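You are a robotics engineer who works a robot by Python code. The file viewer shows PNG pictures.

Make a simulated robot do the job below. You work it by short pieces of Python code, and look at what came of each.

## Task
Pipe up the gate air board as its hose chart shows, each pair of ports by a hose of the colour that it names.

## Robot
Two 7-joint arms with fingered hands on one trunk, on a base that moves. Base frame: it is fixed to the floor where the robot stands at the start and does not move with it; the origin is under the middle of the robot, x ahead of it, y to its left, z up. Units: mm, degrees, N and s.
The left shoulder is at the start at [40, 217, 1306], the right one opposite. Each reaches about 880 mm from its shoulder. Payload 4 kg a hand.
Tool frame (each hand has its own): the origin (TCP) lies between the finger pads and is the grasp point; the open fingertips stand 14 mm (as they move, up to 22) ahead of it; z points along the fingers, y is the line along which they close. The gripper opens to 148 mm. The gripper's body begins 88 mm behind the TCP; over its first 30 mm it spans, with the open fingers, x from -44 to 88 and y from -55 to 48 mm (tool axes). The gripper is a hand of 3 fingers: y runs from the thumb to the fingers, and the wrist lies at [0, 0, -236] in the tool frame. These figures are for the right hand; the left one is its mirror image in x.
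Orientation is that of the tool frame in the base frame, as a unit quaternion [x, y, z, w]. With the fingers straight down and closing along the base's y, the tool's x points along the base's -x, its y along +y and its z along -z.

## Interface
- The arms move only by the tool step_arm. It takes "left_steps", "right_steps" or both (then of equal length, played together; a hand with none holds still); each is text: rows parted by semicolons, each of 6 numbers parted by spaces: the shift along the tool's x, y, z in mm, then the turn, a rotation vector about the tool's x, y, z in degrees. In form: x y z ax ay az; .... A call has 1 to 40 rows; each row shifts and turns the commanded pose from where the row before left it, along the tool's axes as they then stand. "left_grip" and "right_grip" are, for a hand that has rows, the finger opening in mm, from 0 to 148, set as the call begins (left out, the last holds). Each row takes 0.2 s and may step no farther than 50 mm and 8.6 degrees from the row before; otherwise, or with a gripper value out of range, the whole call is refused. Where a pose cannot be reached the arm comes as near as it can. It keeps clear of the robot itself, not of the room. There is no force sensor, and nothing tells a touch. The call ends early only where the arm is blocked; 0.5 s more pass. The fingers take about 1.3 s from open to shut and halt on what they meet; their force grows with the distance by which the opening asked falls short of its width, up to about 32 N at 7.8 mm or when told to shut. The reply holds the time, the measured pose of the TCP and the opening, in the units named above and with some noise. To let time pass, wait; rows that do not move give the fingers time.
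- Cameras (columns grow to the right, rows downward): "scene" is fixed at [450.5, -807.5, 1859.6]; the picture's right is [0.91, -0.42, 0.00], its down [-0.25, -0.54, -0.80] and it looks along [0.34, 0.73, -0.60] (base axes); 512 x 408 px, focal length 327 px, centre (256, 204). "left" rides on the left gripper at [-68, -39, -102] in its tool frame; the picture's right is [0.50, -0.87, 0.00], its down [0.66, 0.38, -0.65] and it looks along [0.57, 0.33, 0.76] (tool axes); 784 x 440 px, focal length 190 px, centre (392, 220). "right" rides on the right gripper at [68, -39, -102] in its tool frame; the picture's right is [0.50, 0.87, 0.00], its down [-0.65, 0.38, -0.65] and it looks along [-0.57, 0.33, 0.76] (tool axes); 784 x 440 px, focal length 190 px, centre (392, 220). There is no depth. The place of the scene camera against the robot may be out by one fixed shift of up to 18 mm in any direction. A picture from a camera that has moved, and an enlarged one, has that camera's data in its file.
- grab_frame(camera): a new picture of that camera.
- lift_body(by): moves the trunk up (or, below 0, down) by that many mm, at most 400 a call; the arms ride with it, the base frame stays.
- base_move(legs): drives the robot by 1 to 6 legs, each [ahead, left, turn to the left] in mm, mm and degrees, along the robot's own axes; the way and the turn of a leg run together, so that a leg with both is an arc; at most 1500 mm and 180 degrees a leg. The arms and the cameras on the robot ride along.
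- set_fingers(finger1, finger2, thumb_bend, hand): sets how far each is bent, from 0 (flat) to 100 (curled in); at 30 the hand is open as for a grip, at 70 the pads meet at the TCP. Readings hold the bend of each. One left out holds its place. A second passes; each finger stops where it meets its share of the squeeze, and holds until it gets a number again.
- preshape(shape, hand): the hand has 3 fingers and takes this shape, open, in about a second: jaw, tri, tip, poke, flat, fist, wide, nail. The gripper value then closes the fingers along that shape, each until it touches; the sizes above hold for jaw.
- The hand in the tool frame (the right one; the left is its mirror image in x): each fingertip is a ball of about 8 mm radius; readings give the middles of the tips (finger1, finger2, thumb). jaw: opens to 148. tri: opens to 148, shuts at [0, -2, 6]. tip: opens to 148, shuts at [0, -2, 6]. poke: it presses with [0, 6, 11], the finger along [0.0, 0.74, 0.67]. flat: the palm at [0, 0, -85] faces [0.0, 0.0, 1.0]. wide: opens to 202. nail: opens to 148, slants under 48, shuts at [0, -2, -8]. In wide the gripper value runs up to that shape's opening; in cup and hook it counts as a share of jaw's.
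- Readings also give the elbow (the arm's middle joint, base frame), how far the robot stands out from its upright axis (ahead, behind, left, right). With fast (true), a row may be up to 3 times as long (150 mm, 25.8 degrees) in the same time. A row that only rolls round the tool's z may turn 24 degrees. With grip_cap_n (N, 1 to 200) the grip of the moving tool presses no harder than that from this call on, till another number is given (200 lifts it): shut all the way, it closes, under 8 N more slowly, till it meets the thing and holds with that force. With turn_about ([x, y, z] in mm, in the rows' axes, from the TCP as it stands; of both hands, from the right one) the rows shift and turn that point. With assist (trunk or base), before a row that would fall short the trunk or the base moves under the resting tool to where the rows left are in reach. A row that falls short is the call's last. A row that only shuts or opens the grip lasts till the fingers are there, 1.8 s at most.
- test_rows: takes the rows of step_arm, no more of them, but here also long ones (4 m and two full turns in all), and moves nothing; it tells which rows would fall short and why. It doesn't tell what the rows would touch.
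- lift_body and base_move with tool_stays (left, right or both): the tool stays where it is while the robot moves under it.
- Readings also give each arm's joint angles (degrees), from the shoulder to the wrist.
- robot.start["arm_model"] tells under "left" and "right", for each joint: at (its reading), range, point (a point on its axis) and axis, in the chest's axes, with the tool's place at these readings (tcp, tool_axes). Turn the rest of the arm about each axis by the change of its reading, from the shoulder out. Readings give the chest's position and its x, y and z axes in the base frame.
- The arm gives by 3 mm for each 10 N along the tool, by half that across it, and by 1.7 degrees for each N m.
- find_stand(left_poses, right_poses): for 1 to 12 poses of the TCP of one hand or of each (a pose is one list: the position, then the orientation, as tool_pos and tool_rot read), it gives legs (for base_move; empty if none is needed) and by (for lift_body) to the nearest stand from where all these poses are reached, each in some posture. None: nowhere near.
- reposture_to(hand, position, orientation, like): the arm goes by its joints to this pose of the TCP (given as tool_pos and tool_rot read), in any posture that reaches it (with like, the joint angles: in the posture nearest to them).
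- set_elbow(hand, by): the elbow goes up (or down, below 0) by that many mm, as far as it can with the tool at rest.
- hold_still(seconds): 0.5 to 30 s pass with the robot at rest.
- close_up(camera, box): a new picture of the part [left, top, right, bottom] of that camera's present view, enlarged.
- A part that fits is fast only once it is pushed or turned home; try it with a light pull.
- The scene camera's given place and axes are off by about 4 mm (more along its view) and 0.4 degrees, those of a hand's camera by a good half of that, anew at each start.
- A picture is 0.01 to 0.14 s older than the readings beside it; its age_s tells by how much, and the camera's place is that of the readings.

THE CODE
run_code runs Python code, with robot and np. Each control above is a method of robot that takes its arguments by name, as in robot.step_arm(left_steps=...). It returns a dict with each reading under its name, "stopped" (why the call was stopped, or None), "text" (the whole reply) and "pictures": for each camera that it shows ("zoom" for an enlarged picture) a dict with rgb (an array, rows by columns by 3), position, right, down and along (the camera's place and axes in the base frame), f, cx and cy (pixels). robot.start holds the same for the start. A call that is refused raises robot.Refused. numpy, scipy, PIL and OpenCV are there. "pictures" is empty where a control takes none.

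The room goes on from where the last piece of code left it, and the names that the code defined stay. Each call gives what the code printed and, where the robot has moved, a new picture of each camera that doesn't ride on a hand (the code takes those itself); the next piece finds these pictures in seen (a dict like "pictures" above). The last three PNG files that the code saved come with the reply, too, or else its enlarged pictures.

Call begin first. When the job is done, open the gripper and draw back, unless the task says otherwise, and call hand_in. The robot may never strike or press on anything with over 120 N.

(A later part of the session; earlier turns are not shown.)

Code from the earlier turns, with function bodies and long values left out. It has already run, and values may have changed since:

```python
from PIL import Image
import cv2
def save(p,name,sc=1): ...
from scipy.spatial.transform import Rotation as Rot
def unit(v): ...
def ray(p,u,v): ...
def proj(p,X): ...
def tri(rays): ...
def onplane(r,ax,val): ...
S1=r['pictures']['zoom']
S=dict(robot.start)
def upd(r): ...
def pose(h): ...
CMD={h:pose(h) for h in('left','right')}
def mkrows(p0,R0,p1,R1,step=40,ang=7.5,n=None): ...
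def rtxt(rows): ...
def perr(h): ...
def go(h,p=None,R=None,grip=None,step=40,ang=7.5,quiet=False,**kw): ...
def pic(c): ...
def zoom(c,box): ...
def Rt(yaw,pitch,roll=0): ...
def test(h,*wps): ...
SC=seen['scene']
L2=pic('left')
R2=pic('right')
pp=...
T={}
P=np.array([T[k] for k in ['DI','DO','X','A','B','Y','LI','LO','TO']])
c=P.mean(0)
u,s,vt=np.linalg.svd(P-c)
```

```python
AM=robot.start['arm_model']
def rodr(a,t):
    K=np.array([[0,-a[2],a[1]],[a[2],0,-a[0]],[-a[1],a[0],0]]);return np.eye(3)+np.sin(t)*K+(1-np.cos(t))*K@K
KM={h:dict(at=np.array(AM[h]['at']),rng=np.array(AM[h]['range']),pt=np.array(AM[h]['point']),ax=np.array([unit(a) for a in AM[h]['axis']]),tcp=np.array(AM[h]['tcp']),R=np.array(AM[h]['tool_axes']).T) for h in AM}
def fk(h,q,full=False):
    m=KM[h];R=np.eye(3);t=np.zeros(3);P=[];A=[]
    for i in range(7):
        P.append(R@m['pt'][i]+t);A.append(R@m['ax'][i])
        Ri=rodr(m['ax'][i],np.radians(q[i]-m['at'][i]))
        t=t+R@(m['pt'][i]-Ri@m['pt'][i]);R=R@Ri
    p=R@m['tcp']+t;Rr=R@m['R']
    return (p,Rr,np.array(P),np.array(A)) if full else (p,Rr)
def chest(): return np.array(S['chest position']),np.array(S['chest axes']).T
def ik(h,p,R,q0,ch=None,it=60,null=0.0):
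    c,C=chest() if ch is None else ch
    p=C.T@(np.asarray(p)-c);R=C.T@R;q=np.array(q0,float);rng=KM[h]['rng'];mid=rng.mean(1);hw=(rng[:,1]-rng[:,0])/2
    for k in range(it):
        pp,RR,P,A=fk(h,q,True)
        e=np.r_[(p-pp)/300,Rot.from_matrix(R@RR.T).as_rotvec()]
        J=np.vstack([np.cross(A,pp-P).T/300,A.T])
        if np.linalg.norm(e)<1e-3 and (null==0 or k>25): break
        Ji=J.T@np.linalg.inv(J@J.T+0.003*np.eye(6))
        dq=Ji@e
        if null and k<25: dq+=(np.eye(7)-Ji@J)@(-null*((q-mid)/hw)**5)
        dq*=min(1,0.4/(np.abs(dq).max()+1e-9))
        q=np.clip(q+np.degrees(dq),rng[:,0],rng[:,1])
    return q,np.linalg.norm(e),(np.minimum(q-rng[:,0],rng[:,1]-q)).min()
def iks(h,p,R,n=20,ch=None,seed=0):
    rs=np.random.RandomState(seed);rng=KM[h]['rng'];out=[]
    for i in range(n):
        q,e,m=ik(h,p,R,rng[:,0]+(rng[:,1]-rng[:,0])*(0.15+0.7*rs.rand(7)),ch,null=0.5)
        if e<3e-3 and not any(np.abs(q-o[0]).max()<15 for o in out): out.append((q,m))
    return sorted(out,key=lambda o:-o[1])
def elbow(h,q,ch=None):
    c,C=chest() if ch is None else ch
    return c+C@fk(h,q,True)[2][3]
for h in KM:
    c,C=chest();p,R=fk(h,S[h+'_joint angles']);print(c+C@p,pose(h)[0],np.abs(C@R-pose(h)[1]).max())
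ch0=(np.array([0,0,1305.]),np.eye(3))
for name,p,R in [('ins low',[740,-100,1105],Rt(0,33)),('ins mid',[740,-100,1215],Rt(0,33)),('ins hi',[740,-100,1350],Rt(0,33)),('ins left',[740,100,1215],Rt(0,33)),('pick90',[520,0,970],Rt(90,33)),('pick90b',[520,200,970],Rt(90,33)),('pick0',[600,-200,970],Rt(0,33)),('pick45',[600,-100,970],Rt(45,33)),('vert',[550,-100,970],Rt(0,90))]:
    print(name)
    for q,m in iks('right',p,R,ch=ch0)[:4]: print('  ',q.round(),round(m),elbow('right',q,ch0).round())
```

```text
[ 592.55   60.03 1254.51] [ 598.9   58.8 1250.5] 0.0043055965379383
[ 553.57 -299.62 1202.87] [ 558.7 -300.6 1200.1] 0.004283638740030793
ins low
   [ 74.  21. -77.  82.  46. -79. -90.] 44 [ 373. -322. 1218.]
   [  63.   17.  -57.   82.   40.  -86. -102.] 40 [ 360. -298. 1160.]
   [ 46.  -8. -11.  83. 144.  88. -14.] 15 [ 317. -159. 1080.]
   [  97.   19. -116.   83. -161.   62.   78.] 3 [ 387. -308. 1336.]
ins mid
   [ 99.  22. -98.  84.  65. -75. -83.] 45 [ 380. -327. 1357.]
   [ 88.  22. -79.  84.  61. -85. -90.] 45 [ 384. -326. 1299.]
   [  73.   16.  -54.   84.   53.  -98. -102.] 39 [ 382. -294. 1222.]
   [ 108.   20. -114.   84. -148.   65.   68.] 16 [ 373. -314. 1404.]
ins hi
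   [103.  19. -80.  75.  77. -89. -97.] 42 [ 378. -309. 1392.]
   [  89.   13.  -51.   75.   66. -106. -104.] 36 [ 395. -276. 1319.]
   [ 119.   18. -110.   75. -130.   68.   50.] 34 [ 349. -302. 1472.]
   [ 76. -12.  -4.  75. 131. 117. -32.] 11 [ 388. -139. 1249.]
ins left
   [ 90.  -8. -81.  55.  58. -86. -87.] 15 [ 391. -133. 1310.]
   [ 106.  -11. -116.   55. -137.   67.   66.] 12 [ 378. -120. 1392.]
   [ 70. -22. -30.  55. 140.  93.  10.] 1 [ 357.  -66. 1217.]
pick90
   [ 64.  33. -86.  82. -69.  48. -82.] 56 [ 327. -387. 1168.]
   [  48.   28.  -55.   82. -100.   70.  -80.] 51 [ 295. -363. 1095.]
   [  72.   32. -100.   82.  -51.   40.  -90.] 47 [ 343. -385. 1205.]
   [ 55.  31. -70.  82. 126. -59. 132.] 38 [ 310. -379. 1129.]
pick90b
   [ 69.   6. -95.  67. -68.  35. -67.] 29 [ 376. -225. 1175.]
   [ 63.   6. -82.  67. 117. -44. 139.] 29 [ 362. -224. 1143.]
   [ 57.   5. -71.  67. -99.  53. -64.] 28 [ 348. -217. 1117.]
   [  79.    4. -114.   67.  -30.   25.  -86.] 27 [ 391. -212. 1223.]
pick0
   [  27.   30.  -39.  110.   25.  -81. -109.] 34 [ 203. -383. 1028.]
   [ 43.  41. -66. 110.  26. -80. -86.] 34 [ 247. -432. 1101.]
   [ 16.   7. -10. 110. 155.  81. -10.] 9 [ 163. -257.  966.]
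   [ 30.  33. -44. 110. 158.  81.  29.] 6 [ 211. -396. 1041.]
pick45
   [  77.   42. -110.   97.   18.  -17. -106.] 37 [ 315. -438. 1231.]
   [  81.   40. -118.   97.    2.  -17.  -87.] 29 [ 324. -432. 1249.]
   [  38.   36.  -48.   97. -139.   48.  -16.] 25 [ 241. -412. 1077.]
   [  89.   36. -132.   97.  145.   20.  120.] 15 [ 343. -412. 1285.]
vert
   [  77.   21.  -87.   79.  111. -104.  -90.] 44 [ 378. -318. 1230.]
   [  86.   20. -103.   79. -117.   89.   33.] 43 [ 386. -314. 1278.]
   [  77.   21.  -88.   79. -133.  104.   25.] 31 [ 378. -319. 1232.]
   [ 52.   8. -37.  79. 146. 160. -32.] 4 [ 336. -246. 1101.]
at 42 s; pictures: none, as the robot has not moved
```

```python
YAW=12.2
def setframe(yaw):
    global BN,BL,BM,YAW
    YAW=yaw;a=np.radians(yaw);BN=np.array([np.cos(a),np.sin(a),0]);BL=np.array([-np.sin(a),np.cos(a),0]);BM=np.column_stack([BN,BL,[0,0,1]])
setframe(12.2)
def toB(X): return np.asarray(X)@BM
def W(*b): return BM@np.array(b if len(b)==3 else b[0],float)
SC=seen['scene']
for uv in [(83,292),(150,264)]: print('floor wall',toB(onplane(ray(SC,*uv),2,0)))
for uv in [(1185,305),(1000,262),(830,690)]: print('bench foot',toB(onplane(ray(R2,uv[0]/2,uv[1]/2),2,0)))
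for uv in [(710,209),(1010,290),(830,680),(1035,350)]: print('rim R2',toB(onplane(ray(R2,uv[0]/2,uv[1]/2),2,972)))
for uv in [(664,366),(1447,752),(1170,765),(598,715)]: print('rim L2',toB(onplane(ray(L2,uv[0]/2,uv[1]/2),2,972)))
for uv in [(1040,450),(880,690),(960,580)]: print('handle R2',toB(onplane(ray(R2,uv[0]/2,uv[1]/2),2,890)))
for k in T: print(k,toB(T[k]))
# top-down rectified view from the scene camera
def ortho(p,z=963,d=(440,920),l=(-620,130),s=2.0):
    ll=np.arange(l[1],l[0],-1/s);dd=np.arange(d[1],d[0],-1/s)
    Lg,Dg=np.meshgrid(ll,dd);X=np.stack([Dg,Lg,np.full_like(Dg,z)],-1)@BM.T
    uv=proj(p,X).astype(np.float32)
    return cv2.remap(np.asarray(p['rgb']).astype(np.uint8),uv[...,0]-0.5,uv[...,1]-0.5,cv2.INTER_CUBIC)
Z=zoom('scene',[140,200,380,408])
Image.fromarray(ortho(Z)).save('a.png')
```

```text
floor wall [ 186.78 1016.75    0.  ]
floor wall [664.67 986.5    0.  ]
bench foot [  358.09 -1131.16     0.  ]
bench foot [  839.05 -1124.61     0.  ]
bench foot [554.42 371.49   0.  ]
rim R2 [ 904.37 -577.34  972.  ]
rim R2 [ 503.46 -581.49  972.  ]
rim R2 [ 454.43 -224.62  972.  ]
rim R2 [ 462.52 -543.01  972.  ]
rim L2 [908.18  89.36 972.  ]
rim L2 [ 466.23 -578.23  972.  ]
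rim L2 [ 465.93 -359.07  972.  ]
rim L2 [512.16  86.42 972.  ]
handle R2 [ 423.7  -489.75  890.  ]
handle R2 [ 420.73 -208.86  890.  ]
handle R2 [ 417.59 -347.53  890.  ]
DI [ 849.15   25.11 1213.16]
DO [ 848.63  -32.24 1212.93]
X [ 846.65 -157.63 1203.98]
A [ 845.9  -200.62 1230.62]
B [ 845.42 -250.59 1231.04]
Y [ 846.62 -293.56 1204.48]
LI [ 844.38 -415.06 1215.51]
LO [ 844.31 -473.75 1215.9 ]
TO [ 845.32 -474.79 1105.87]
r1 [ 707.55 -300.76  969.67]
r2 [ 668.32 -302.21  970.9 ]
b1 [ 543.92 -472.73  972.19]
b2 [ 542.59 -515.35  975.3 ]
y [658.06 -29.75 963.13]
at 42 s; pictures: a.png
```

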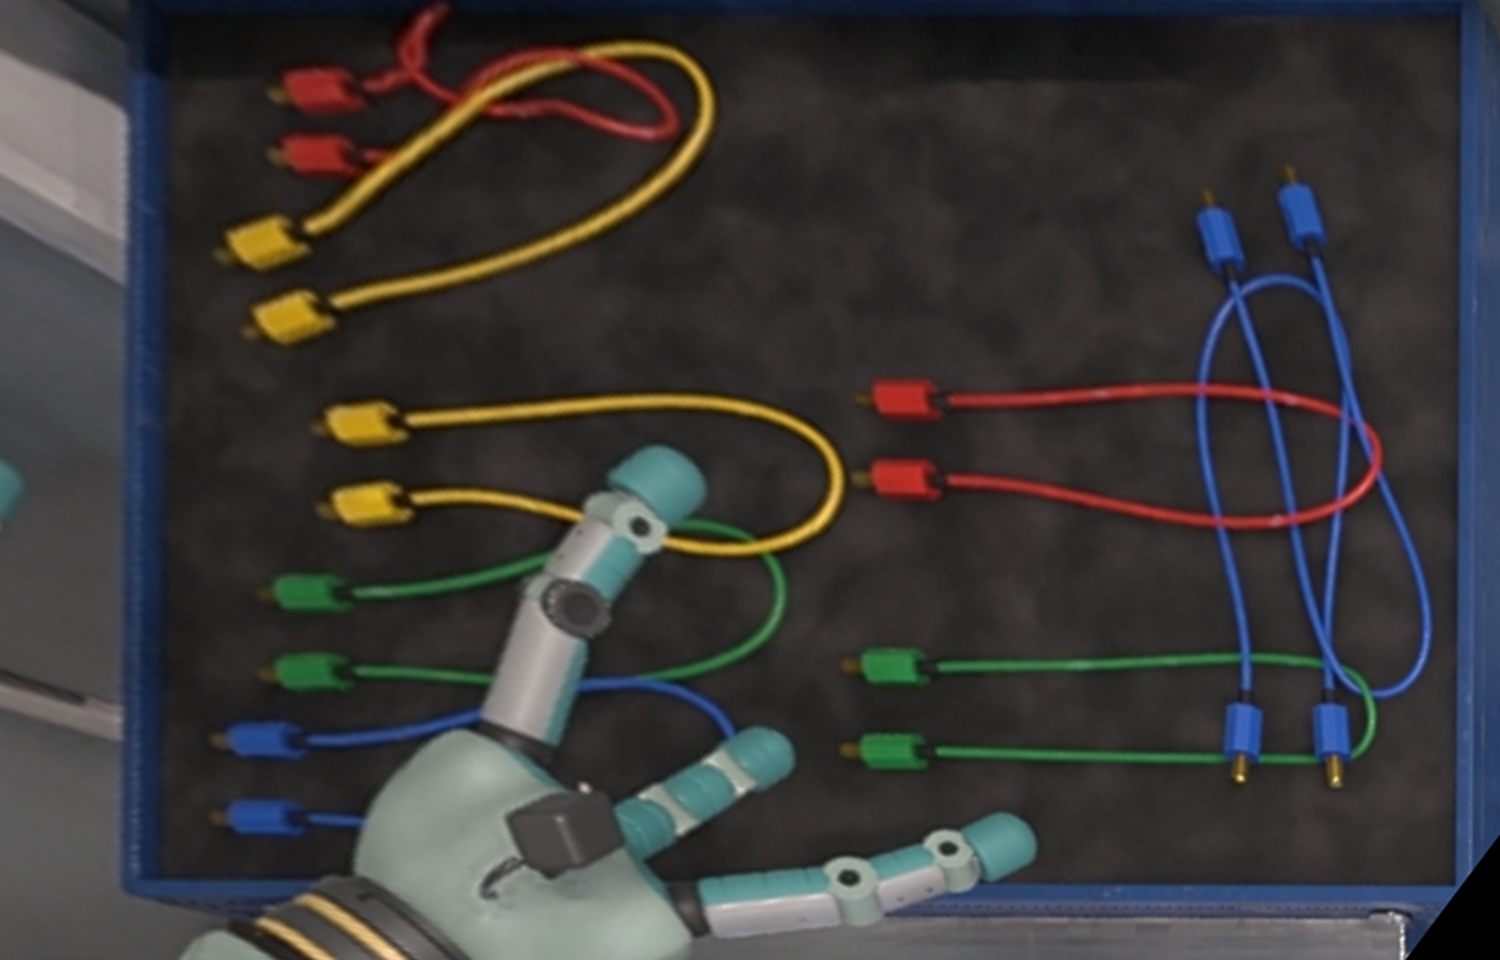

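```python
TZ=961.;FD=846.
def handpts(h,gap=None):
    sx=1 if h=='right' else -1
    g=S[h+'_finger_gap'] if gap is None else gap
    r=g/2+8;rk=52+max(0,(r-18))*0.25
    pts=[[0,0,-110,48],[0,0,-170,45],[0,0,-236,50],[68*sx,-39,-108,22]]
    for dx,dy in [(0,-1),(.866,.5),(-.866,.5)]:
        pts+=[[dx*r,dy*r,6,8],[dx*rk,dy*rk,-32,10],[dx*42,dy*42,-80,12]]
    return np.array(pts,float)
def boxd(P,lo,hi):
    d=np.maximum(np.maximum(np.array(lo)-P,P-np.array(hi)),0);return np.linalg.norm(d,axis=-1)
def envd(P):
    B=toB(P)
    return np.stack([boxd(B,[466,-585,0],[915,95,TZ]),boxd(B,[415,-640,0],[915,95,915]),boxd(B,[FD,-520,1080],[1000,65,1400]),boxd(B,[890,-2000,0],[2000,2000,3000]),boxd(B,[790,-900,700],[900,-680,2000])],-1)
def spheres(h,p,R,q=None,gap=None):
    H=handpts(h,gap);P=p+H[:,:3]@R.T;r=H[:,3]
    if q is not None:
        c,C=chest();J=c+fk(h,q,True)[2]@C.T
        ex=[J[3],(J[3]+J[5])/2,J[5],(J[1]+J[3])/2];P=np.vstack([P,ex]);r=np.r_[r,[65,55,55,60]]
    return P,r
def other(h): return 'left' if h=='right' else 'right'
def clear(h,p,R,q=None,gap=None):
    P,r=spheres(h,p,R,q,gap);e=(envd(P)-r[:,None]).min(0)
    o=other(h);P2,r2=spheres(o,*pose(o),S[o+'_joint angles'])
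    return np.r_[e,(np.linalg.norm(P[:,None]-P2[None],axis=-1)-r[:,None]-r2[None]).min()]
def fkw(h,q):
    c,C=chest();p,R=fk(h,q);return c+C@p,C@R
def jpath(h,q1,q0=None,verbose=False):
    q0=np.array(S[h+'_joint angles']) if q0 is None else q0
    cs=[]
    for t in np.linspace(0,1,21):
        q=q0+(q1-q0)*t;p,R=fkw(h,q);cs.append(clear(h,p,R,q))
        if verbose and round(t*20)%4==0: print('  ',toB(p).round(),toB(R[:,2]))
    return np.min(cs,0)
def RB(yaw,pitch,roll=0): return Rt(yaw+YAW,pitch,roll)
qr,e,m=ik('right',[560,-330,1250],RB(0,33),[80,35,-79,110,61,-85,-90]);print(qr,e,m,jpath('right',qr,verbose=True))
ql,e,m=ik('left',[560,200,1250],RB(0,33),[80,35,-79,110,61,-85,-90]);print(ql,e,m,jpath('left',ql,verbose=True))
for q,m in iks('left',[560,200,1250],RB(0,33))[:5]: print('  ',q.round(),round(m),elbow('left',q).round(),jpath('left',q))
```

```text
[ 478. -410. 1203.] [ 0.71 -0.47 -0.52]
   [ 409. -264. 1113.] [ 0.38  0.14 -0.92]
   [ 398. -131. 1209.] [ 0.32  0.78 -0.55]
   [ 476. -170. 1350.] [0.66 0.75 0.  ]
   [ 534. -333. 1354.] [ 0.97  0.25 -0.03]
   [ 478. -441. 1250.] [ 0.84 -0.   -0.54]
[  86.73   73.36  -70.84  122.54   80.42  -69.64 -117.03] 3.2518762449770104e-05 21.46158511346391 [132.06 164.55 281.51 325.51 340.45 -20.76]
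   [ 592.  -67. 1255.] [ 0.97 -0.03 -0.25]
   [ 422. -112. 1101.] [ 0.29 -0.24 -0.93]
   [ 280. -227. 1210.] [-0.32 -0.79 -0.53]
   [ 399. -246. 1376.] [ 0.15 -0.98  0.1 ]
   [ 573. -107. 1350.] [ 0.82 -0.56 -0.08]
   [ 590.   77. 1250.] [ 0.84  0.   -0.54]
[  94.46   40.68  -79.67  128.95   90.93 -131.13  -42.82] 3.5135515466680544e-05 15.045108210826271 [112.52 145.96 197.04 241.04 538.4  -46.72]
   [ 108.   41.  -97.  129.   86. -116.  -42.] 15 [ 321.  433. 1393.] [111.52 151.32 196.33 240.33 545.53 -11.45]
   [ 126.   36. -120.  129. -158.   97.   81.] 6 [ 299.  411. 1476.] [204.09 250.09 198.65 242.65 564.41 136.43]
   [  51.  -20.    4.  129.   33. -156. -129.] 3 [ 323.   91. 1111.] [115.67 146.32 199.03 242.67 531.45 -22.79]
   [-50. 146.  54. 129.  79. -91. -39.] 1 [ 292.  400. 1497.] [ 85.44 125.38 196.68 215.43 564.41 136.43]
   [ 51. -23.   6. 129.  82. 151. -82.] 0 [ 320.   77. 1115.] [123.62 152.95 199.   242.64 564.41  67.5 ]
at 42 s; pictures: none, as the robot has not moved
```

```python
for p in ([560,450,1250],[500,550,1250],[620,400,1280]):
    for yaw in (0,20):
        ql,e,m=ik('left',p,RB(yaw,33),[90,45,-85,100,70,-90,-70]);print(p,yaw,ql.round(),round(m),jpath('left',ql))
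print(test('left',([600,400,1250],RB(10,33,30))))
print(test('right',([560,-550,1250],CMD['right'][1])))
```

```text
[560, 450, 1250] 0 [ 95.  78. -82. 119.  74. -80. -98.] 25 [119.03 160.25 154.56 172.26 564.41  88.07]
[560, 450, 1250] 20 [  99.   68.  -86.  120.   78. -110.  -65.] 24 [116.14 158.79 147.42 169.11 564.41  51.51]
[500, 550, 1250] 0 [  94.   94.  -80.  115.   80.  -67. -121.] 29 [123.8  166.14 158.37 175.24 564.41 131.95]
[500, 550, 1250] 20 [ 98.  86. -83. 121.  74. -94. -84.] 23 [121.15 164.67 160.31 180.28 564.41 104.89]
[620, 400, 1280] 0 [ 99.  64. -82. 110.  76. -87. -94.] 34 [122.07 163.79 113.01 133.85 554.71  58.26]
[620, 400, 1280] 20 [ 102.   55.  -87.  108.   81. -113.  -63.] 36 [119.06 161.96 107.67 133.35 526.08  21.22]
every row is in reach
left fingertips at the last pose, as now bent (base frame): [[572.0, 476.0, 1249.0], [583.0, 348.0, 1189.0], [655.0, 377.0, 1308.0]]
every row is in reach
right fingertips at the last pose, as now bent (base frame): [[531.0, -626.0, 1239.0], [550.0, -494.0, 1190.0], [614.0, -535.0, 1310.0]]
at 42 s; pictures: scene
```

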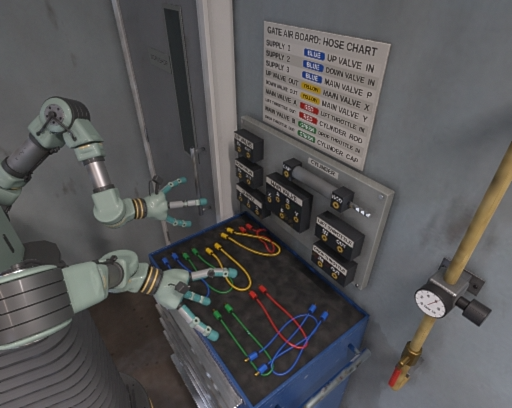

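```python
_go=go
def go(h,p=None,R=None,grip=None,step=40,ang=7.5,quiet=False,check=True,**kw):
    p0,R0=CMD[h]
    p=p0.copy() if p is None else np.array(p,float); R=R0.copy() if R is None else np.array(R)
    if check and (np.linalg.norm(p-p0)>12 or np.abs(R-R0).max()>0.05):
        rows=mkrows(p0,R0,p,R,step,ang)
        if len(rows)>40: rows=mkrows(p0,R0,p,R,n=40)
        t=robot.test_rows(**{h+'_steps':rtxt(rows)})['text']
        if 'every row is in reach' not in t: raise RuntimeError(t.split('\n')[0])
    return _go(h,p,R,grip,step,ang,quiet,**kw)
def repost(h,p,R,like,minc=25):
    q,e,m=ik(h,p,R,like);c=jpath(h,q)
    if e>3e-3 or c.min()<minc: raise RuntimeError(f'repost {q} {e} {c}')
    r=upd(robot.reposture_to(hand=h,position=[float(x) for x in p],orientation=[float(x) for x in Rot.from_matrix(R).as_quat()],like=[float(x) for x in q]))
    CMD[h]=(np.array(p,float),R);print(h,r['stopped'],perr(h),S[h+'_joint angles'],'planned',q.round())
    if r['stopped']: CMD[h]=pose(h)
    return r
repost('left',[560,450,1250],RB(0,33),[95,78,-82,119,74,-80,-98])
repost('right',[620,-330,1250],RB(0,33),[85,55,-75,110,70,-80,-105])
```

```text
left None (array([1. , 0.8, 0.4]), array([ 0.07, -0.1 , -0.06])) [98.2, 78.4, -83.6, 119.8, 74.4, -81.0, -97.7] planned [ 95.  78. -82. 119.  74. -80. -98.]
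right None (array([-0.1, -0.5, -0.3]), array([-0.14,  0.13,  0.12])) [87.6, 66.4, -71.5, 111.0, 81.0, -67.9, -123.3] planned [  87.   66.  -71.  110.   81.  -67. -124.]
at 58 s; pictures: scene
```

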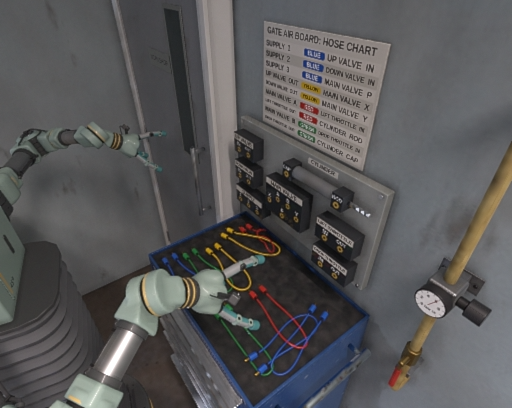

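```python
def base_to(d,l,yaw=0,**kw):
    x,y,hd=S['robot x, y, heading'];t=W(d,l,0)-[x,y,0];a=np.radians(hd)
    ah=t[0]*np.cos(a)+t[1]*np.sin(a);le=-t[0]*np.sin(a)+t[1]*np.cos(a)
    legs=[[float(ah),float(le),0.]]
    if abs(YAW+yaw-hd)>1.5: legs.append([0.,0.,float(YAW+yaw-hd)])
    r=upd(robot.base_move(legs=legs,**kw))
    x,y,hd=S['robot x, y, heading'];print('base',toB([x,y,0])[:2],hd-YAW,r['stopped'])
    for h in CMD: CMD[h]=pose(h)
    return r
r=base_to(70,-200);print(r['text'])
A1=pic('left');A2=pic('right');save(A1,'a.png',1.3);save(A2,'b.png',1.3)
```

```text
base [  65.89 -195.44] 0.20000000000000107 None
time: 60.8
left_tool_pos: [559.3, 380.7, 1250.8]
left_tool_rot: [0.74, -0.474, 0.258, -0.402]
left_finger_gap: 148.0
left_shape: jaw
left_bend: [30.0, 30.0, 30.0]
left_fingertips: [[-70.3, 40.9, 5.3], [71.4, 41.4, 6.0], [0.0, -82.3, 6.7]]
left_joint angles: [96.7, 78.2, -81.8, 119.7, 74.5, -81.4, -97.8]
left_elbow: [126.0, 406.6, 1315.9]
right_tool_pos: [785.0, -367.7, 1250.2]
right_tool_rot: [0.742, -0.473, 0.257, -0.4]
right_finger_gap: 147.4
right_shape: jaw
right_bend: [30.0, 30.0, 30.0]
right_fingertips: [[71.9, 41.1, 7.0], [-70.9, 41.5, 5.9], [0.1, -82.1, 5.4]]
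right_joint angles: [87.6, 66.4, -71.5, 111.0, 81.0, -67.9, -123.3]
right_elbow: [431.2, -660.2, 1303.4]
trunk travel left (down, up): [-471.0, 34.0]
robot x, y, heading: [105.7, -177.1, 12.4]
stands out: [680.0, 276.0, 638.0, 613.0]
chest position: [112.4, -177.2, 1302.0]
chest axes: [[0.9766, 0.2152, -0.0035], [-0.2152, 0.9766, -0.0003], [0.0033, 0.0011, 1.0]]
at 61 s; pictures: scene, a.png, b.png
```

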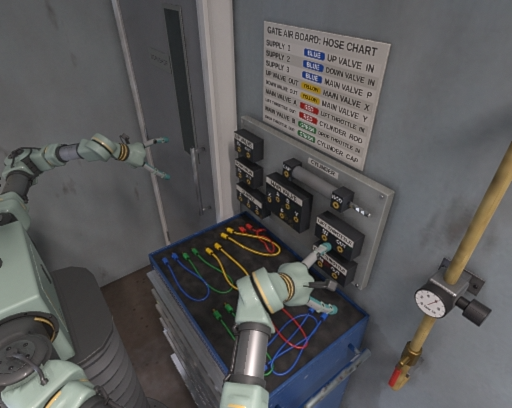

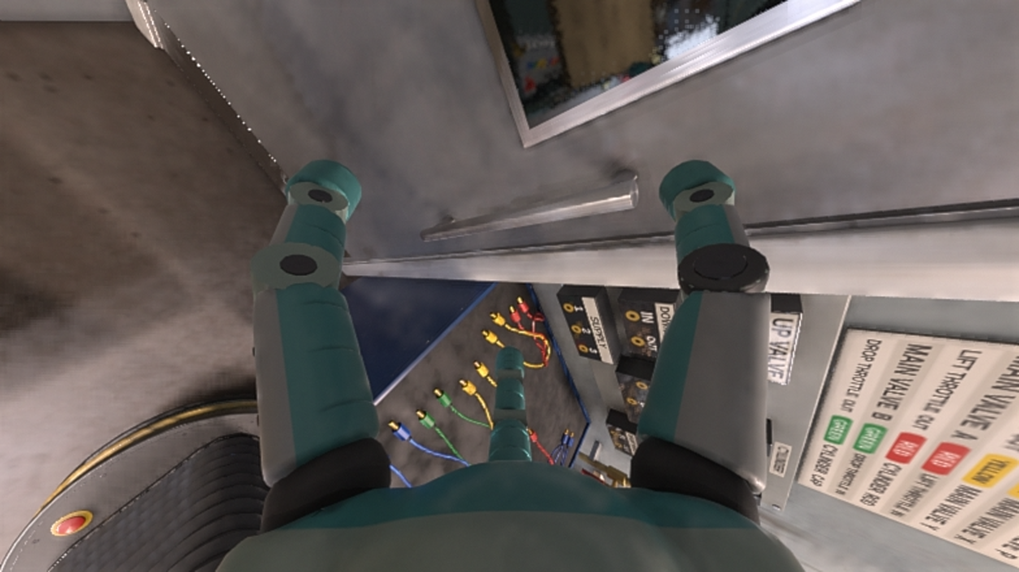

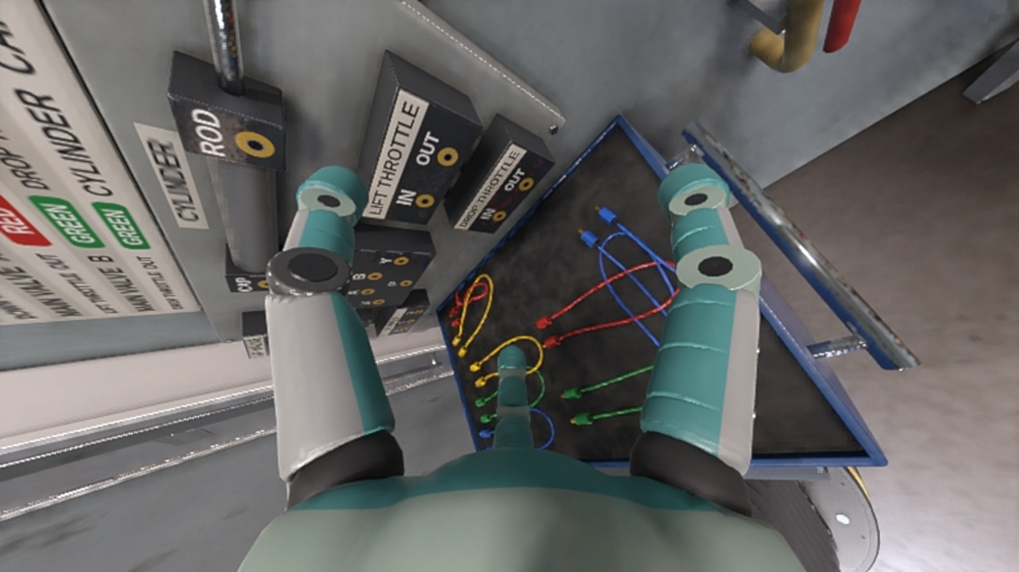

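```python
def envd(P):
    B=toB(P)
    return np.stack([boxd(B,[466,-585,0],[915,95,TZ]),boxd(B,[415,-680,0],[915,95,935]),boxd(B,[FD,-520,1080],[1000,65,1400]),np.minimum(boxd(B,[890,-2000,0],[2000,2000,3000]),boxd(B,[820,100,0],[2000,2000,3000])),boxd(B,[790,-900,700],[900,-680,2000])],-1)
def onB(r,ax,val):
    o,d=r;return onplane((toB(o),toB(d)),ax,val)
PB={k:toB(T[k]) for k in ['DI','DO','X','A','B','Y','LI','LO','TO']}
for k,uv in dict(P=(955,236),S1=(684,312),S2=(739,311),S3=(793,310)).items(): PB[k]=onB(ray(L2,uv[0]/2,uv[1]/2),0,847)
PB['TI']=onB(ray(R2,585/2,276/2),0,845)
off=PB['DO']-onB(ray(S1,317/2,421/2),0,848);print(off)
for k,uv in dict(UI=(245,179),UO=(313,222),CAP=(597,362),ROD=(964,594)).items(): PB[k]=onB(ray(S1,uv[0]/2,uv[1]/2),0,848)+off
for k in PB: print(k,PB[k])
def zoomat(c,p,X,halfmm=25):
    uv=proj(p,X);z=(X-p['position'])@p['along'];H,Wd=p['rgb'].shape[:2]
    if z<10: return None
    hy=max(H/12,halfmm*p['f']/z*np.linalg.norm(X-p['position'])/z);hx=hy*Wd/H
    if not(5<uv[0]<Wd-5 and 5<uv[1]<H-5): return None
    hx=min(hx,Wd/2);hy=min(hy,H/2)
    u=np.clip(uv[0],hx,Wd-hx);v=np.clip(uv[1],hy,H-hy)
    return zoom(c,[u-hx,v-hy,u+hx,v+hy])
def patch(p,O,U,V,half=25,s=6):
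    g=(np.arange(2*half*s)+0.5)/s-half;a,b=np.meshgrid(g,g)
    X=O+a[...,None]*U+b[...,None]*V;uv=proj(p,X).astype(np.float32)
    return cv2.remap(np.asarray(p['rgb']).astype(np.uint8),uv[...,0]-0.5,uv[...,1]-0.5,cv2.INTER_LINEAR)
def tile(ims,nc):
    h=max(i.shape[0] for i in ims);w=max(i.shape[1] for i in ims);nr=-(-len(ims)//nc)
    o=np.zeros((nr*h,nc*w,3),np.uint8)
    for i,im in enumerate(ims): o[i//nc*h:i//nc*h+im.shape[0],i%nc*w:i%nc*w+im.shape[1]]=im
    return o
def show(ims,nc,name='a.png'): Image.fromarray(tile(ims,nc)).save(name)
ims=[]
for k in ['ROD','LO','LI','TO','TI','Y']:
    z=zoomat('right',A2,W(PB[k]));ims.append(patch(z,W(PB[k]),-BL,np.array([0,0,-1.])))
    if k=='ROD': save(z,'b.png');print({a:b for a,b in z.items() if a!='rgb'})
show(ims,3)
```

```text
[ 0.63 40.04 -5.46]
DI [ 849.15   25.11 1213.16]
DO [ 848.63  -32.24 1212.93]
X [ 846.65 -157.63 1203.98]
A [ 845.9  -200.62 1230.62]
B [ 845.42 -250.59 1231.04]
Y [ 846.62 -293.56 1204.48]
LI [ 844.38 -415.06 1215.51]
LO [ 844.31 -473.75 1215.9 ]
TO [ 845.32 -474.79 1105.87]
P [ 847.   -226.4  1178.41]
S1 [ 847.     25.24 1106.42]
S2 [ 847.    -30.68 1106.07]
S3 [ 847.    -85.94 1105.75]
TI [ 845.   -415.66 1104.29]
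UI [ 848.63   23.61 1320.65]
UO [ 848.63  -31.55 1321.29]
CAP [ 848.63 -227.69 1341.66]
ROD [ 848.63 -423.17 1341.64]
{'position': array([ 755.7, -455.7, 1338.7]), 'right': array([-0.22, -0.65, -0.72]), 'down': array([-0.96,  0.28,  0.04]), 'along': array([ 0.18,  0.7 , -0.69]), 'f': 1060.4, 'cx': 1455.8, 'cy': 768.6, 'age_s': 0.048}
at 61 s; pictures: b.png, a.png
```

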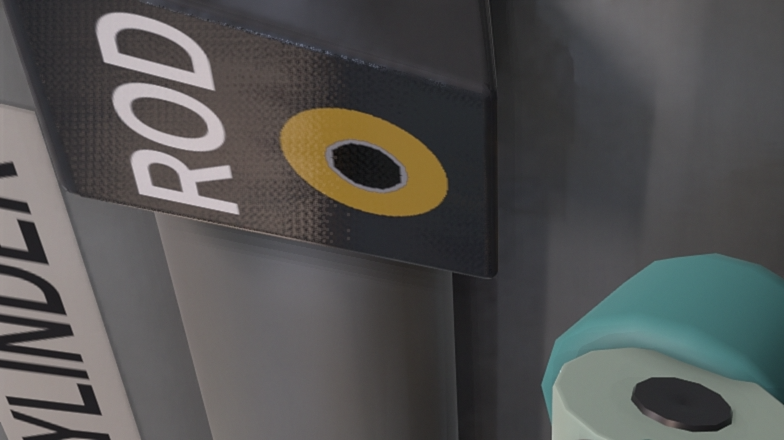

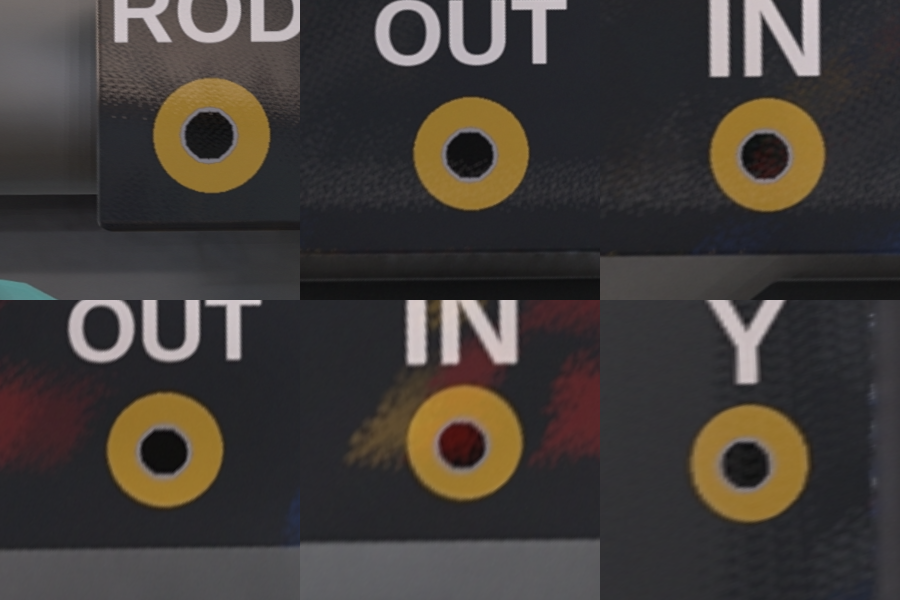

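```python
DN=np.array([0,0,-1.])
def findring(z,Xb,half=25,s=6,ret=False):
    im=patch(z,W(Xb),-BL,DN,half,s);f=cv2.GaussianBlur(im.astype(np.float32),(0,0),1.2)
    y=(f[...,0]*0.5+f[...,1]*0.5-f[...,2])
    R0=9.5*s;n=int(R0+12);g=np.hypot(*np.mgrid[-n:n+1,-n:n+1])
    k=((g<R0-3)&(g>5.2*s)).astype(np.float32);k/=k.sum();k2=(((g>R0+3)&(g<R0+12))|(g<3.5*s)).astype(np.float32);k2/=k2.sum()
    sc=cv2.filter2D(y,-1,k-k2,borderType=cv2.BORDER_CONSTANT);iy,ix=np.unravel_index(sc.argmax(),sc.shape)
    if sc.max()<30: return None
    c=np.array([ix,iy],float);th=np.linspace(0,2*np.pi,72,endpoint=False);rr=np.arange(R0-12,R0+12,0.5)
    px=(c[0]+np.cos(th)[:,None]*rr).astype(np.float32);py=(c[1]+np.sin(th)[:,None]*rr).astype(np.float32)
    v=cv2.remap(y,px,py,cv2.INTER_LINEAR);gr=cv2.GaussianBlur(v[:,:-2]-v[:,2:],(7,1),1.5);j=gr.argmax(1)
    ok=(v[:,:4].mean(1)-v[:,-4:].mean(1))>0.5*sc.max()
    P=c+np.c_[np.cos(th),np.sin(th)]*rr[j+1][:,None]
    for it in range(4):
        if ok.sum()<50: return None
        A=np.c_[2*P[ok],np.ones(ok.sum())];sol=np.linalg.lstsq(A,(P[ok]**2).sum(1),rcond=None)[0];c=sol[:2];R=np.sqrt(sol[2]+c@c)
        res=np.abs(np.linalg.norm(P-c,axis=1)-R);ok&=res<max(1.5,2.5*np.sqrt((res[ok]**2).mean()))
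    if np.sqrt((res[ok]**2).mean())>1.6 or abs(R/s-9.5)>0.9: return None
    a=(c+0.5)/s-half
    return np.array(Xb)+[0,-a[0],-a[1]],R/s
OBS=[];VIEWS=[]
def survey(c):
    p=pic(c);vi=len(VIEWS);VIEWS.append((c,{k:v for k,v in p.items() if k!='rgb'}));got=[]
    for k in PB:
        X=W(PB[k]);d=unit(X-p['position'])
        if d@BN<0.35: continue
        z=zoomat(c,p,X,28)
        if z is None: continue
        f=findring(z,PB[k])
        if f is None: continue
        uv=proj(z,W(f[0]));n=np.array([(uv[0]-z['cx'])/z['f'],(uv[1]-z['cy'])/z['f']])
        OBS.append((vi,k,n,{a:b for a,b in z.items() if a!='rgb'}));got.append(k)
    print(c,len(got),got)
survey('right');survey('left')
for p,R in [((680,-380,1300),RB(0,10,-30)),((680,-200,1300),RB(0,10,-60)),((650,-150,1200),RB(20,5,-40)),((700,-330,1150),RB(0,15,0))]:
    go('right',W(p),R);survey('right')
```

```text
right 10 ['X', 'A', 'B', 'Y', 'LI', 'LO', 'TO', 'P', 'TI', 'ROD']
left 8 ['DI', 'DO', 'X', 'P', 'S1', 'S2', 'S3', 'TI']
right at [ 746.8 -226.6 1299.7] err [ 1.85  1.12 -0.3 ] [0.39 0.02 0.01] gap 147.4
right 14 ['X', 'A', 'B', 'Y', 'LI', 'LO', 'TO', 'P', 'S1', 'S2', 'S3', 'TI', 'UI', 'ROD']
right at [ 707.6  -52.1 1300.4] err [ 0.69 -0.32  0.4 ] [ 0.02  0.11 -0.47] gap 147.4
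right 14 ['DO', 'X', 'A', 'B', 'Y', 'P', 'S1', 'S2', 'S3', 'TI', 'UI', 'UO', 'CAP', 'ROD']
right at [ 666.4   -8.  1200.3] err [-0.62  1.25  0.3 ] [-0.09  0.07  0.15] gap 147.4
right 12 ['DI', 'DO', 'X', 'A', 'B', 'Y', 'P', 'S1', 'S2', 'S3', 'TI', 'UI']
right at [ 754.7 -175.7 1150.4] err [ 0.77 -1.08  0.4 ] [-0.02  0.03 -0.03] gap 147.4
right 10 ['X', 'Y', 'P', 'S1', 'S2', 'S3', 'TI', 'UI', 'UO', 'CAP']
at 69 s; pictures: scene, 173_zoom.png, 174_zoom.png, 175_zoom.png
```

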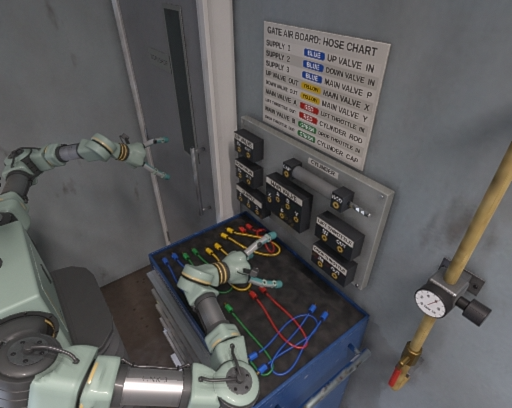

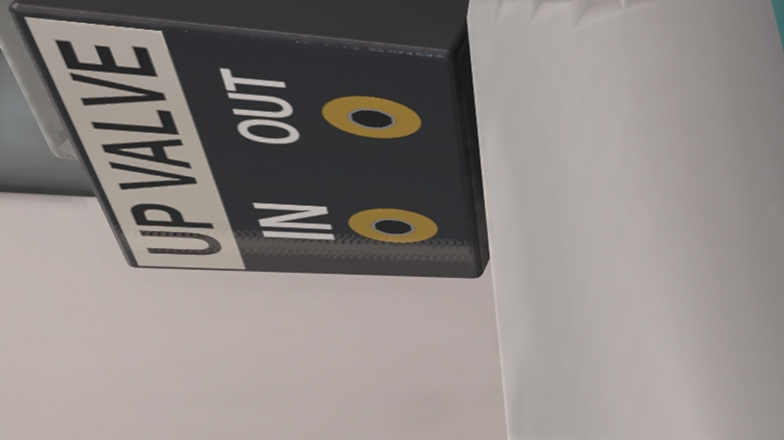

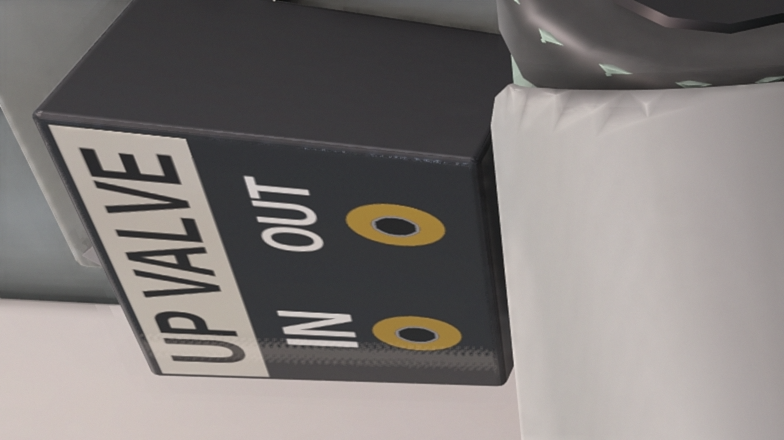

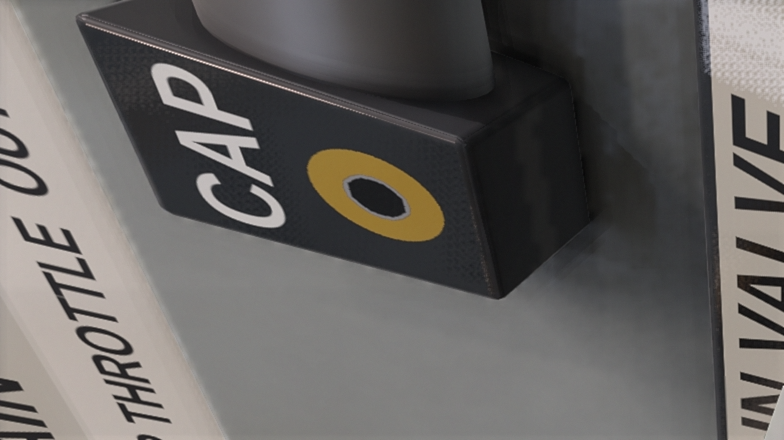

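```python
def tiny(): Image.new('RGB',(8,8)).save('t.png')
for p,R in [((740,-300,1230),RB(0,33,0)),((720,-440,1200),RB(0,33,0)),((680,-480,1320),RB(15,10,-20))]:
    go('right',W(p),R);survey('right')
go('right',W(600,-540,1250),RB(0,33))
for p,R in [((660,100,1300),RB(-15,15,20)),((690,-50,1320),RB(0,10,60)),((650,-150,1220),RB(-20,5,40)),((720,-20,1160),RB(0,20,0)),((740,-100,1230),RB(0,33,0)),((720,20,1250),RB(0,33,0))]:
    go('left',W(p),R);survey('left')
go('left',W(620,150,1280),RB(0,33))
tiny()
```

```text
right at [ 788.5 -138.9 1229.5] err [ 1.81 -2.06 -0.5 ] [ 0.05  0.19 -0.25] gap 147.4
right 11 ['DO', 'X', 'A', 'B', 'Y', 'P', 'S1', 'S2', 'S3', 'TI', 'CAP']
right at [ 795.5 -278.2 1201.7] err [-1.22 -0.29  1.7 ] [ 0.17  0.1  -0.27] gap 147.4
right 10 ['Y', 'LI', 'LO', 'TO', 'P', 'S3', 'TI', 'UO', 'CAP', 'ROD']
right at [ 766.1 -326.6 1320.2] err [ 0.02 -1.14  0.2 ] [ 0.02 -0.18 -0.19] gap 147.4
right 13 ['DO', 'X', 'A', 'B', 'Y', 'LI', 'LO', 'TO', 'P', 'S3', 'TI', 'CAP', 'ROD']
right at [ 700.3 -402.3 1250.8] err [-0.26 -1.29  0.8 ] [ 0.01 -0.17 -0.11] gap 147.4
left at [ 623.3  238.6 1299.9] err [-0.66  1.38 -0.1 ] [-0.09 -0.09 -0.  ] gap 148.0
left 14 ['DI', 'DO', 'X', 'A', 'B', 'Y', 'LI', 'LO', 'P', 'S1', 'S2', 'S3', 'UI', 'UO']
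left at [ 685.1   96.9 1318.1] err [ 0.12 -0.04 -1.9 ] [0.1  0.08 0.11] gap 148.0
left 15 ['DI', 'DO', 'X', 'A', 'LI', 'LO', 'TO', 'P', 'S1', 'S2', 'S3', 'UI', 'UO', 'CAP', 'ROD']
left at [ 667.5  -10.  1219.9] err [ 0.48 -0.75 -0.1 ] [ 0.24  0.19 -0.28] gap 148.0
left 14 ['DI', 'DO', 'X', 'A', 'B', 'Y', 'LI', 'LO', 'TO', 'P', 'S1', 'S3', 'TI', 'ROD']
left at [ 708.   132.2 1159.8] err [ 0.03 -0.41 -0.2 ] [ 0.01 -0.14 -0.02] gap 148.0
left 12 ['DI', 'DO', 'X', 'TO', 'P', 'S1', 'S2', 'S3', 'TI', 'UO', 'CAP', 'ROD']
left at [ 744.1   57.4 1230. ] err [-0.32 -1.24  0.  ] [0.16 0.02 0.26] gap 148.0
left 13 ['DO', 'X', 'A', 'B', 'Y', 'LI', 'P', 'S1', 'S2', 'S3', 'TI', 'CAP', 'ROD']
left at [ 698.3  172.7 1250. ] err [-1.21  1.    0.  ] [-0.02 -0.29  0.15] gap 148.0
left 11 ['DI', 'DO', 'X', 'A', 'B', 'Y', 'P', 'S1', 'S2', 'S3', 'UI']
left at [ 575.1  278.2 1279.3] err [ 0.8   0.57 -0.7 ] [ 0.04 -0.21  0.19] gap 148.0
at 88 s; pictures: scene, t.png
```

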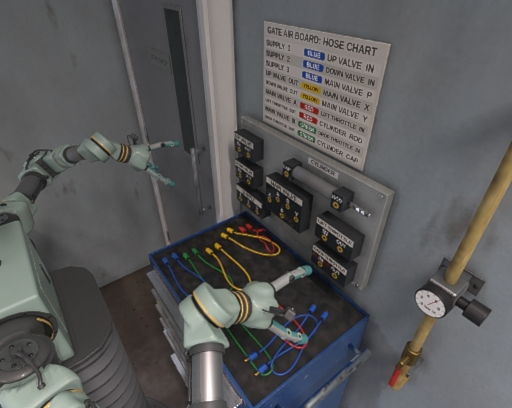

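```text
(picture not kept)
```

```python
from scipy.optimize import least_squares
def camR(p):
    M=np.column_stack([p['right'],p['down'],p['along']]);u,_,vt=np.linalg.svd(M);return u@vt
VP={}
for vi,(c,_) in enumerate(VIEWS):
    zs=[o[3] for o in OBS if o[0]==vi]
    VP[vi]=(np.mean([z['position'] for z in zs],0),Rot.from_matrix([camR(z) for z in zs]).mean().as_matrix())
    if vi<3: print(np.std([z['position'] for z in zs],0),np.std([z['along'] for z in zs],0)*57.3)
keys=list(PB);nv=len(VIEWS)
ov=np.array([o[0] for o in OBS]);ok_=np.array([keys.index(o[1]) for o in OBS]);on=np.array([o[2] for o in OBS]);oc=np.array([0 if VIEWS[v][0]=='left' else 1 for v in ov])
Pv=np.array([VP[v][0] for v in range(nv)]);Rv=np.array([VP[v][1] for v in range(nv)]);vc=np.array([0 if VIEWS[v][0]=='left' else 1 for v in range(nv)])
def resid(x,raw=False):
    X=x[:54].reshape(18,3);cd=x[54:68].reshape(2,7);vd=x[68:].reshape(nv,6)
    P=Pv+np.einsum('vij,vj->vi',Rv,cd[vc,:3]+vd[:,:3]);R=Rv@Rot.from_rotvec(np.radians(cd[vc,3:6]+vd[:,3:])).as_matrix()
    D=np.einsum('oji,oj->oi',R[ov],X[ok_]-P[ov]);n=D[:,:2]/D[:,2:]*(1+cd[oc,6:]/100)
    r=(n-on)*D[:,2:]**2/np.linalg.norm(D,axis=1)[:,None]
    if raw: return r
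    return np.r_[r.ravel()/0.15,(vd[:,:3]/0.4).ravel(),(vd[:,3:]/0.1).ravel(),(cd[:,:3]/3).ravel(),(cd[:,3:6]/0.4).ravel(),cd[:,6]/0.5]
x0=np.r_[np.array([W(PB[k]) for k in keys]).ravel(),np.zeros(14+6*nv)]
sol=least_squares(resid,x0,loss='soft_l1');x=sol.x
print('rms',np.sqrt((resid(x,True)**2).mean()),np.abs(resid(x,True)).max());print(x[54:68].reshape(2,7));print(x[68:].reshape(nv,6))
PW={k:x[:54].reshape(18,3)[i] for i,k in enumerate(keys)}
Pm=np.array(list(PW.values()));u,s_,vt=np.linalg.svd(Pm-Pm.mean(0));nn=vt[2]*np.sign(vt[2][0]);print(nn,s_,np.degrees(np.arctan2(nn[1],nn[0])))
setframe(np.degrees(np.arctan2(nn[1],nn[0])))
for k in PW: print(k,toB(PW[k]))
```

```text
[0. 0. 0.] [0. 0. 0.]
[0. 0. 0.] [0. 0. 0.]
[0. 0. 0.] [0. 0. 0.]
rms 0.026293449724198944 0.0850610331970418
[[-0.04 -2.71  4.77 -0.17  0.04 -0.07  0.02]
 [-0.63 -2.96  0.53 -0.02 -0.27  0.19 -0.03]]
[[ 0.16 -0.04 -0.25 -0.01 -0.02  0.01]
 [ 0.38 -0.19 -0.1   0.01  0.05  0.01]
 [-0.31  0.25 -0.24  0.02 -0.02  0.05]
 [-0.25 -0.41  0.08  0.02  0.04 -0.05]
 [ 0.32 -0.06  0.84 -0.    0.02  0.01]
 [-0.11 -0.23 -0.67 -0.03 -0.04  0.04]
 [ 0.    0.13  0.12  0.01  0.08 -0.12]
 [-0.22  0.77  0.35 -0.06 -0.08 -0.06]
 [ 0.65 -0.15 -0.05  0.04  0.01  0.12]
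 [ 0.19  0.17  0.31  0.   -0.1   0.  ]
 [-0.16  0.01 -0.13 -0.03  0.   -0.03]
 [ 0.79 -0.2   1.36  0.01  0.03  0.01]
 [-0.61  0.16 -0.3  -0.01 -0.03  0.02]
 [ 0.05  0.84 -0.46  0.   -0.01  0.06]
 [-1.01 -0.83  0.2  -0.    0.04 -0.09]]
[0.98 0.21 0.  ] [749.65 347.47   0.11] 12.347424811893594
DI [ 849.5    19.96 1214.08]
DO [ 849.54  -36.06 1214.04]
X [ 849.57 -160.05 1204.01]
A [ 849.58 -203.1  1229.94]
B [ 849.57 -253.2  1229.93]
Y [ 849.57 -296.26 1204.01]
LI [ 849.54 -418.28 1214.05]
LO [ 849.52 -478.17 1214.05]
TO [ 849.57 -478.2  1103.99]
P [ 849.58 -228.18 1175.91]
S1 [ 849.57   21.98 1104.  ]
S2 [ 849.58  -33.04 1103.99]
S3 [ 849.59  -88.   1103.99]
TI [ 849.58 -418.29 1103.98]
UI [ 849.47   19.98 1324.14]
UO [ 849.49  -36.04 1324.11]
CAP [ 849.51 -238.2  1345.09]
ROD [ 849.44 -438.26 1345.08]
at 88 s; pictures: none, as the robot has not moved
```

```python
PB={k:toB(PW[k]) for k in PW};FD=849.55
CD={'left':x[54:61].copy(),'right':x[61:68].copy(),'scene':np.zeros(7)}
def cal(p,c):
    p=dict(p);R=camR(p);d=CD[c];p['position']=np.array(p['position'])+R@d[:3];R=R@Rot.from_rotvec(np.radians(d[3:6])).as_matrix()
    p['right'],p['down'],p['along']=R.T;p['f']=p['f']*(1+d[6]/100);p['cam']=c;return p
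def pic(c): return cal(upd(robot.grab_frame(camera=c))['pictures'][c],c)
def zoom(c,box): return cal(robot.close_up(camera=c,box=[int(round(b)) for b in box])['pictures']['zoom'],c)
p=pic('scene');so=[]
for k in PB:
    Xb=PB[k]+[0,-38,5];z=zoomat('scene',p,W(Xb));f=findring(z,Xb)
    if f is not None:
        uv=proj(z,W(f[0]));so.append((k,np.array([(uv[0]-z['cx'])/z['f'],(uv[1]-z['cy'])/z['f']])));print(k,f[0]-PB[k],round(f[1],2),end='; ')
R0s=camR(p)
def rs(d):
    R=R0s@Rot.from_rotvec(np.radians(d[3:6])).as_matrix();D=(np.array([PW[k] for k,_ in so])-p['position']-R0s@d[:3])@R
    return np.r_[((D[:,:2]/D[:,2:]-np.array([n for _,n in so]))*D[:,2:]).ravel()/0.1,d[:3]/15,d[3:]/0.5]
s2=least_squares(rs,np.zeros(6),loss='soft_l1');print();print(s2.x,rs(s2.x)[:-6]*0.1);CD['scene'][:6]=s2.x
tiny()
```

```text
DI [  0.   -37.04   2.36] 9.47; DO [  0.   -35.25   2.09] 9.47; X [  0.   -31.6    1.73] 9.63; A [  0.   -30.43   1.23] 9.52; B [  0.   -29.23   1.11] 9.53; Y [  0.   -28.3    1.24] 9.61; LI [  0.   -25.84   0.66] 9.49; LO [  0.   -24.77   0.41] 9.56; TO [  0.   -25.19   1.31] 9.6; P [  0.   -30.01   1.8 ] 9.54; S1 [  0.   -37.25   4.06] 9.52; S2 [  0.   -35.43   3.74] 9.47; S3 [  0.   -33.86   3.49] 9.55; TI [  0.   -26.21   1.62] 9.52; UI [  0.   -36.83   0.52] 9.42; UO [  0.   -34.94   0.39] 9.43; CAP [  0.   -29.24  -0.37] 9.48; ROD [  0.   -24.99  -0.7 ] 9.5; 
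[-10.81  -6.19   2.87   0.36  -0.45  -0.24] [-0.07 -0.03 -0.04 -0.05  0.06  0.01  0.05  0.01  0.03  0.05  0.04  0.05 -0.04 -0.01 -0.04 -0.03 -0.03 -0.01  0.03 -0.01 -0.04 -0.01  0.04  0.04  0.03  0.07
  0.   -0.   -0.06 -0.05  0.02 -0.    0.05 -0.   -0.05 -0.02]
at 88 s; pictures: t.png
```

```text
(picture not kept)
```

```python
go('right',W(650,-400,1150),RB(0,60))
go('right',W(690,-300,1060),RB(0,75))
V1=pic('right');Z1=zoomat('right',V1,W(688,-305,970),45);save(V1,'a.png',1.3);save(Z1,'b.png',1.5)
go('right',W(660,-340,1050),RB(30,45))
V2=pic('right');Z2=zoomat('right',V2,W(688,-305,970),45);save(Z2,'c.png',1.5)
print(S['right_joint angles'])
```

```text
right at [ 721.  -252.9 1150.9] err [ 0.5  -1.15  0.9 ] [-0.36 -0.05 -0.34] gap 147.4
right at [ 738.7 -145.6 1060.7] err [ 0.51 -0.09  0.7 ] [-0.04  0.04 -0.23] gap 147.4
right at [ 718.9 -192.  1051.7] err [ 1.46 -1.    1.7 ] [ 0.19 -0.21 -0.15] gap 147.4
[61.3, 45.3, -66.3, 113.1, 67.0, -72.6, -123.0]
at 93 s; pictures: scene, a.png, b.png, c.png
```

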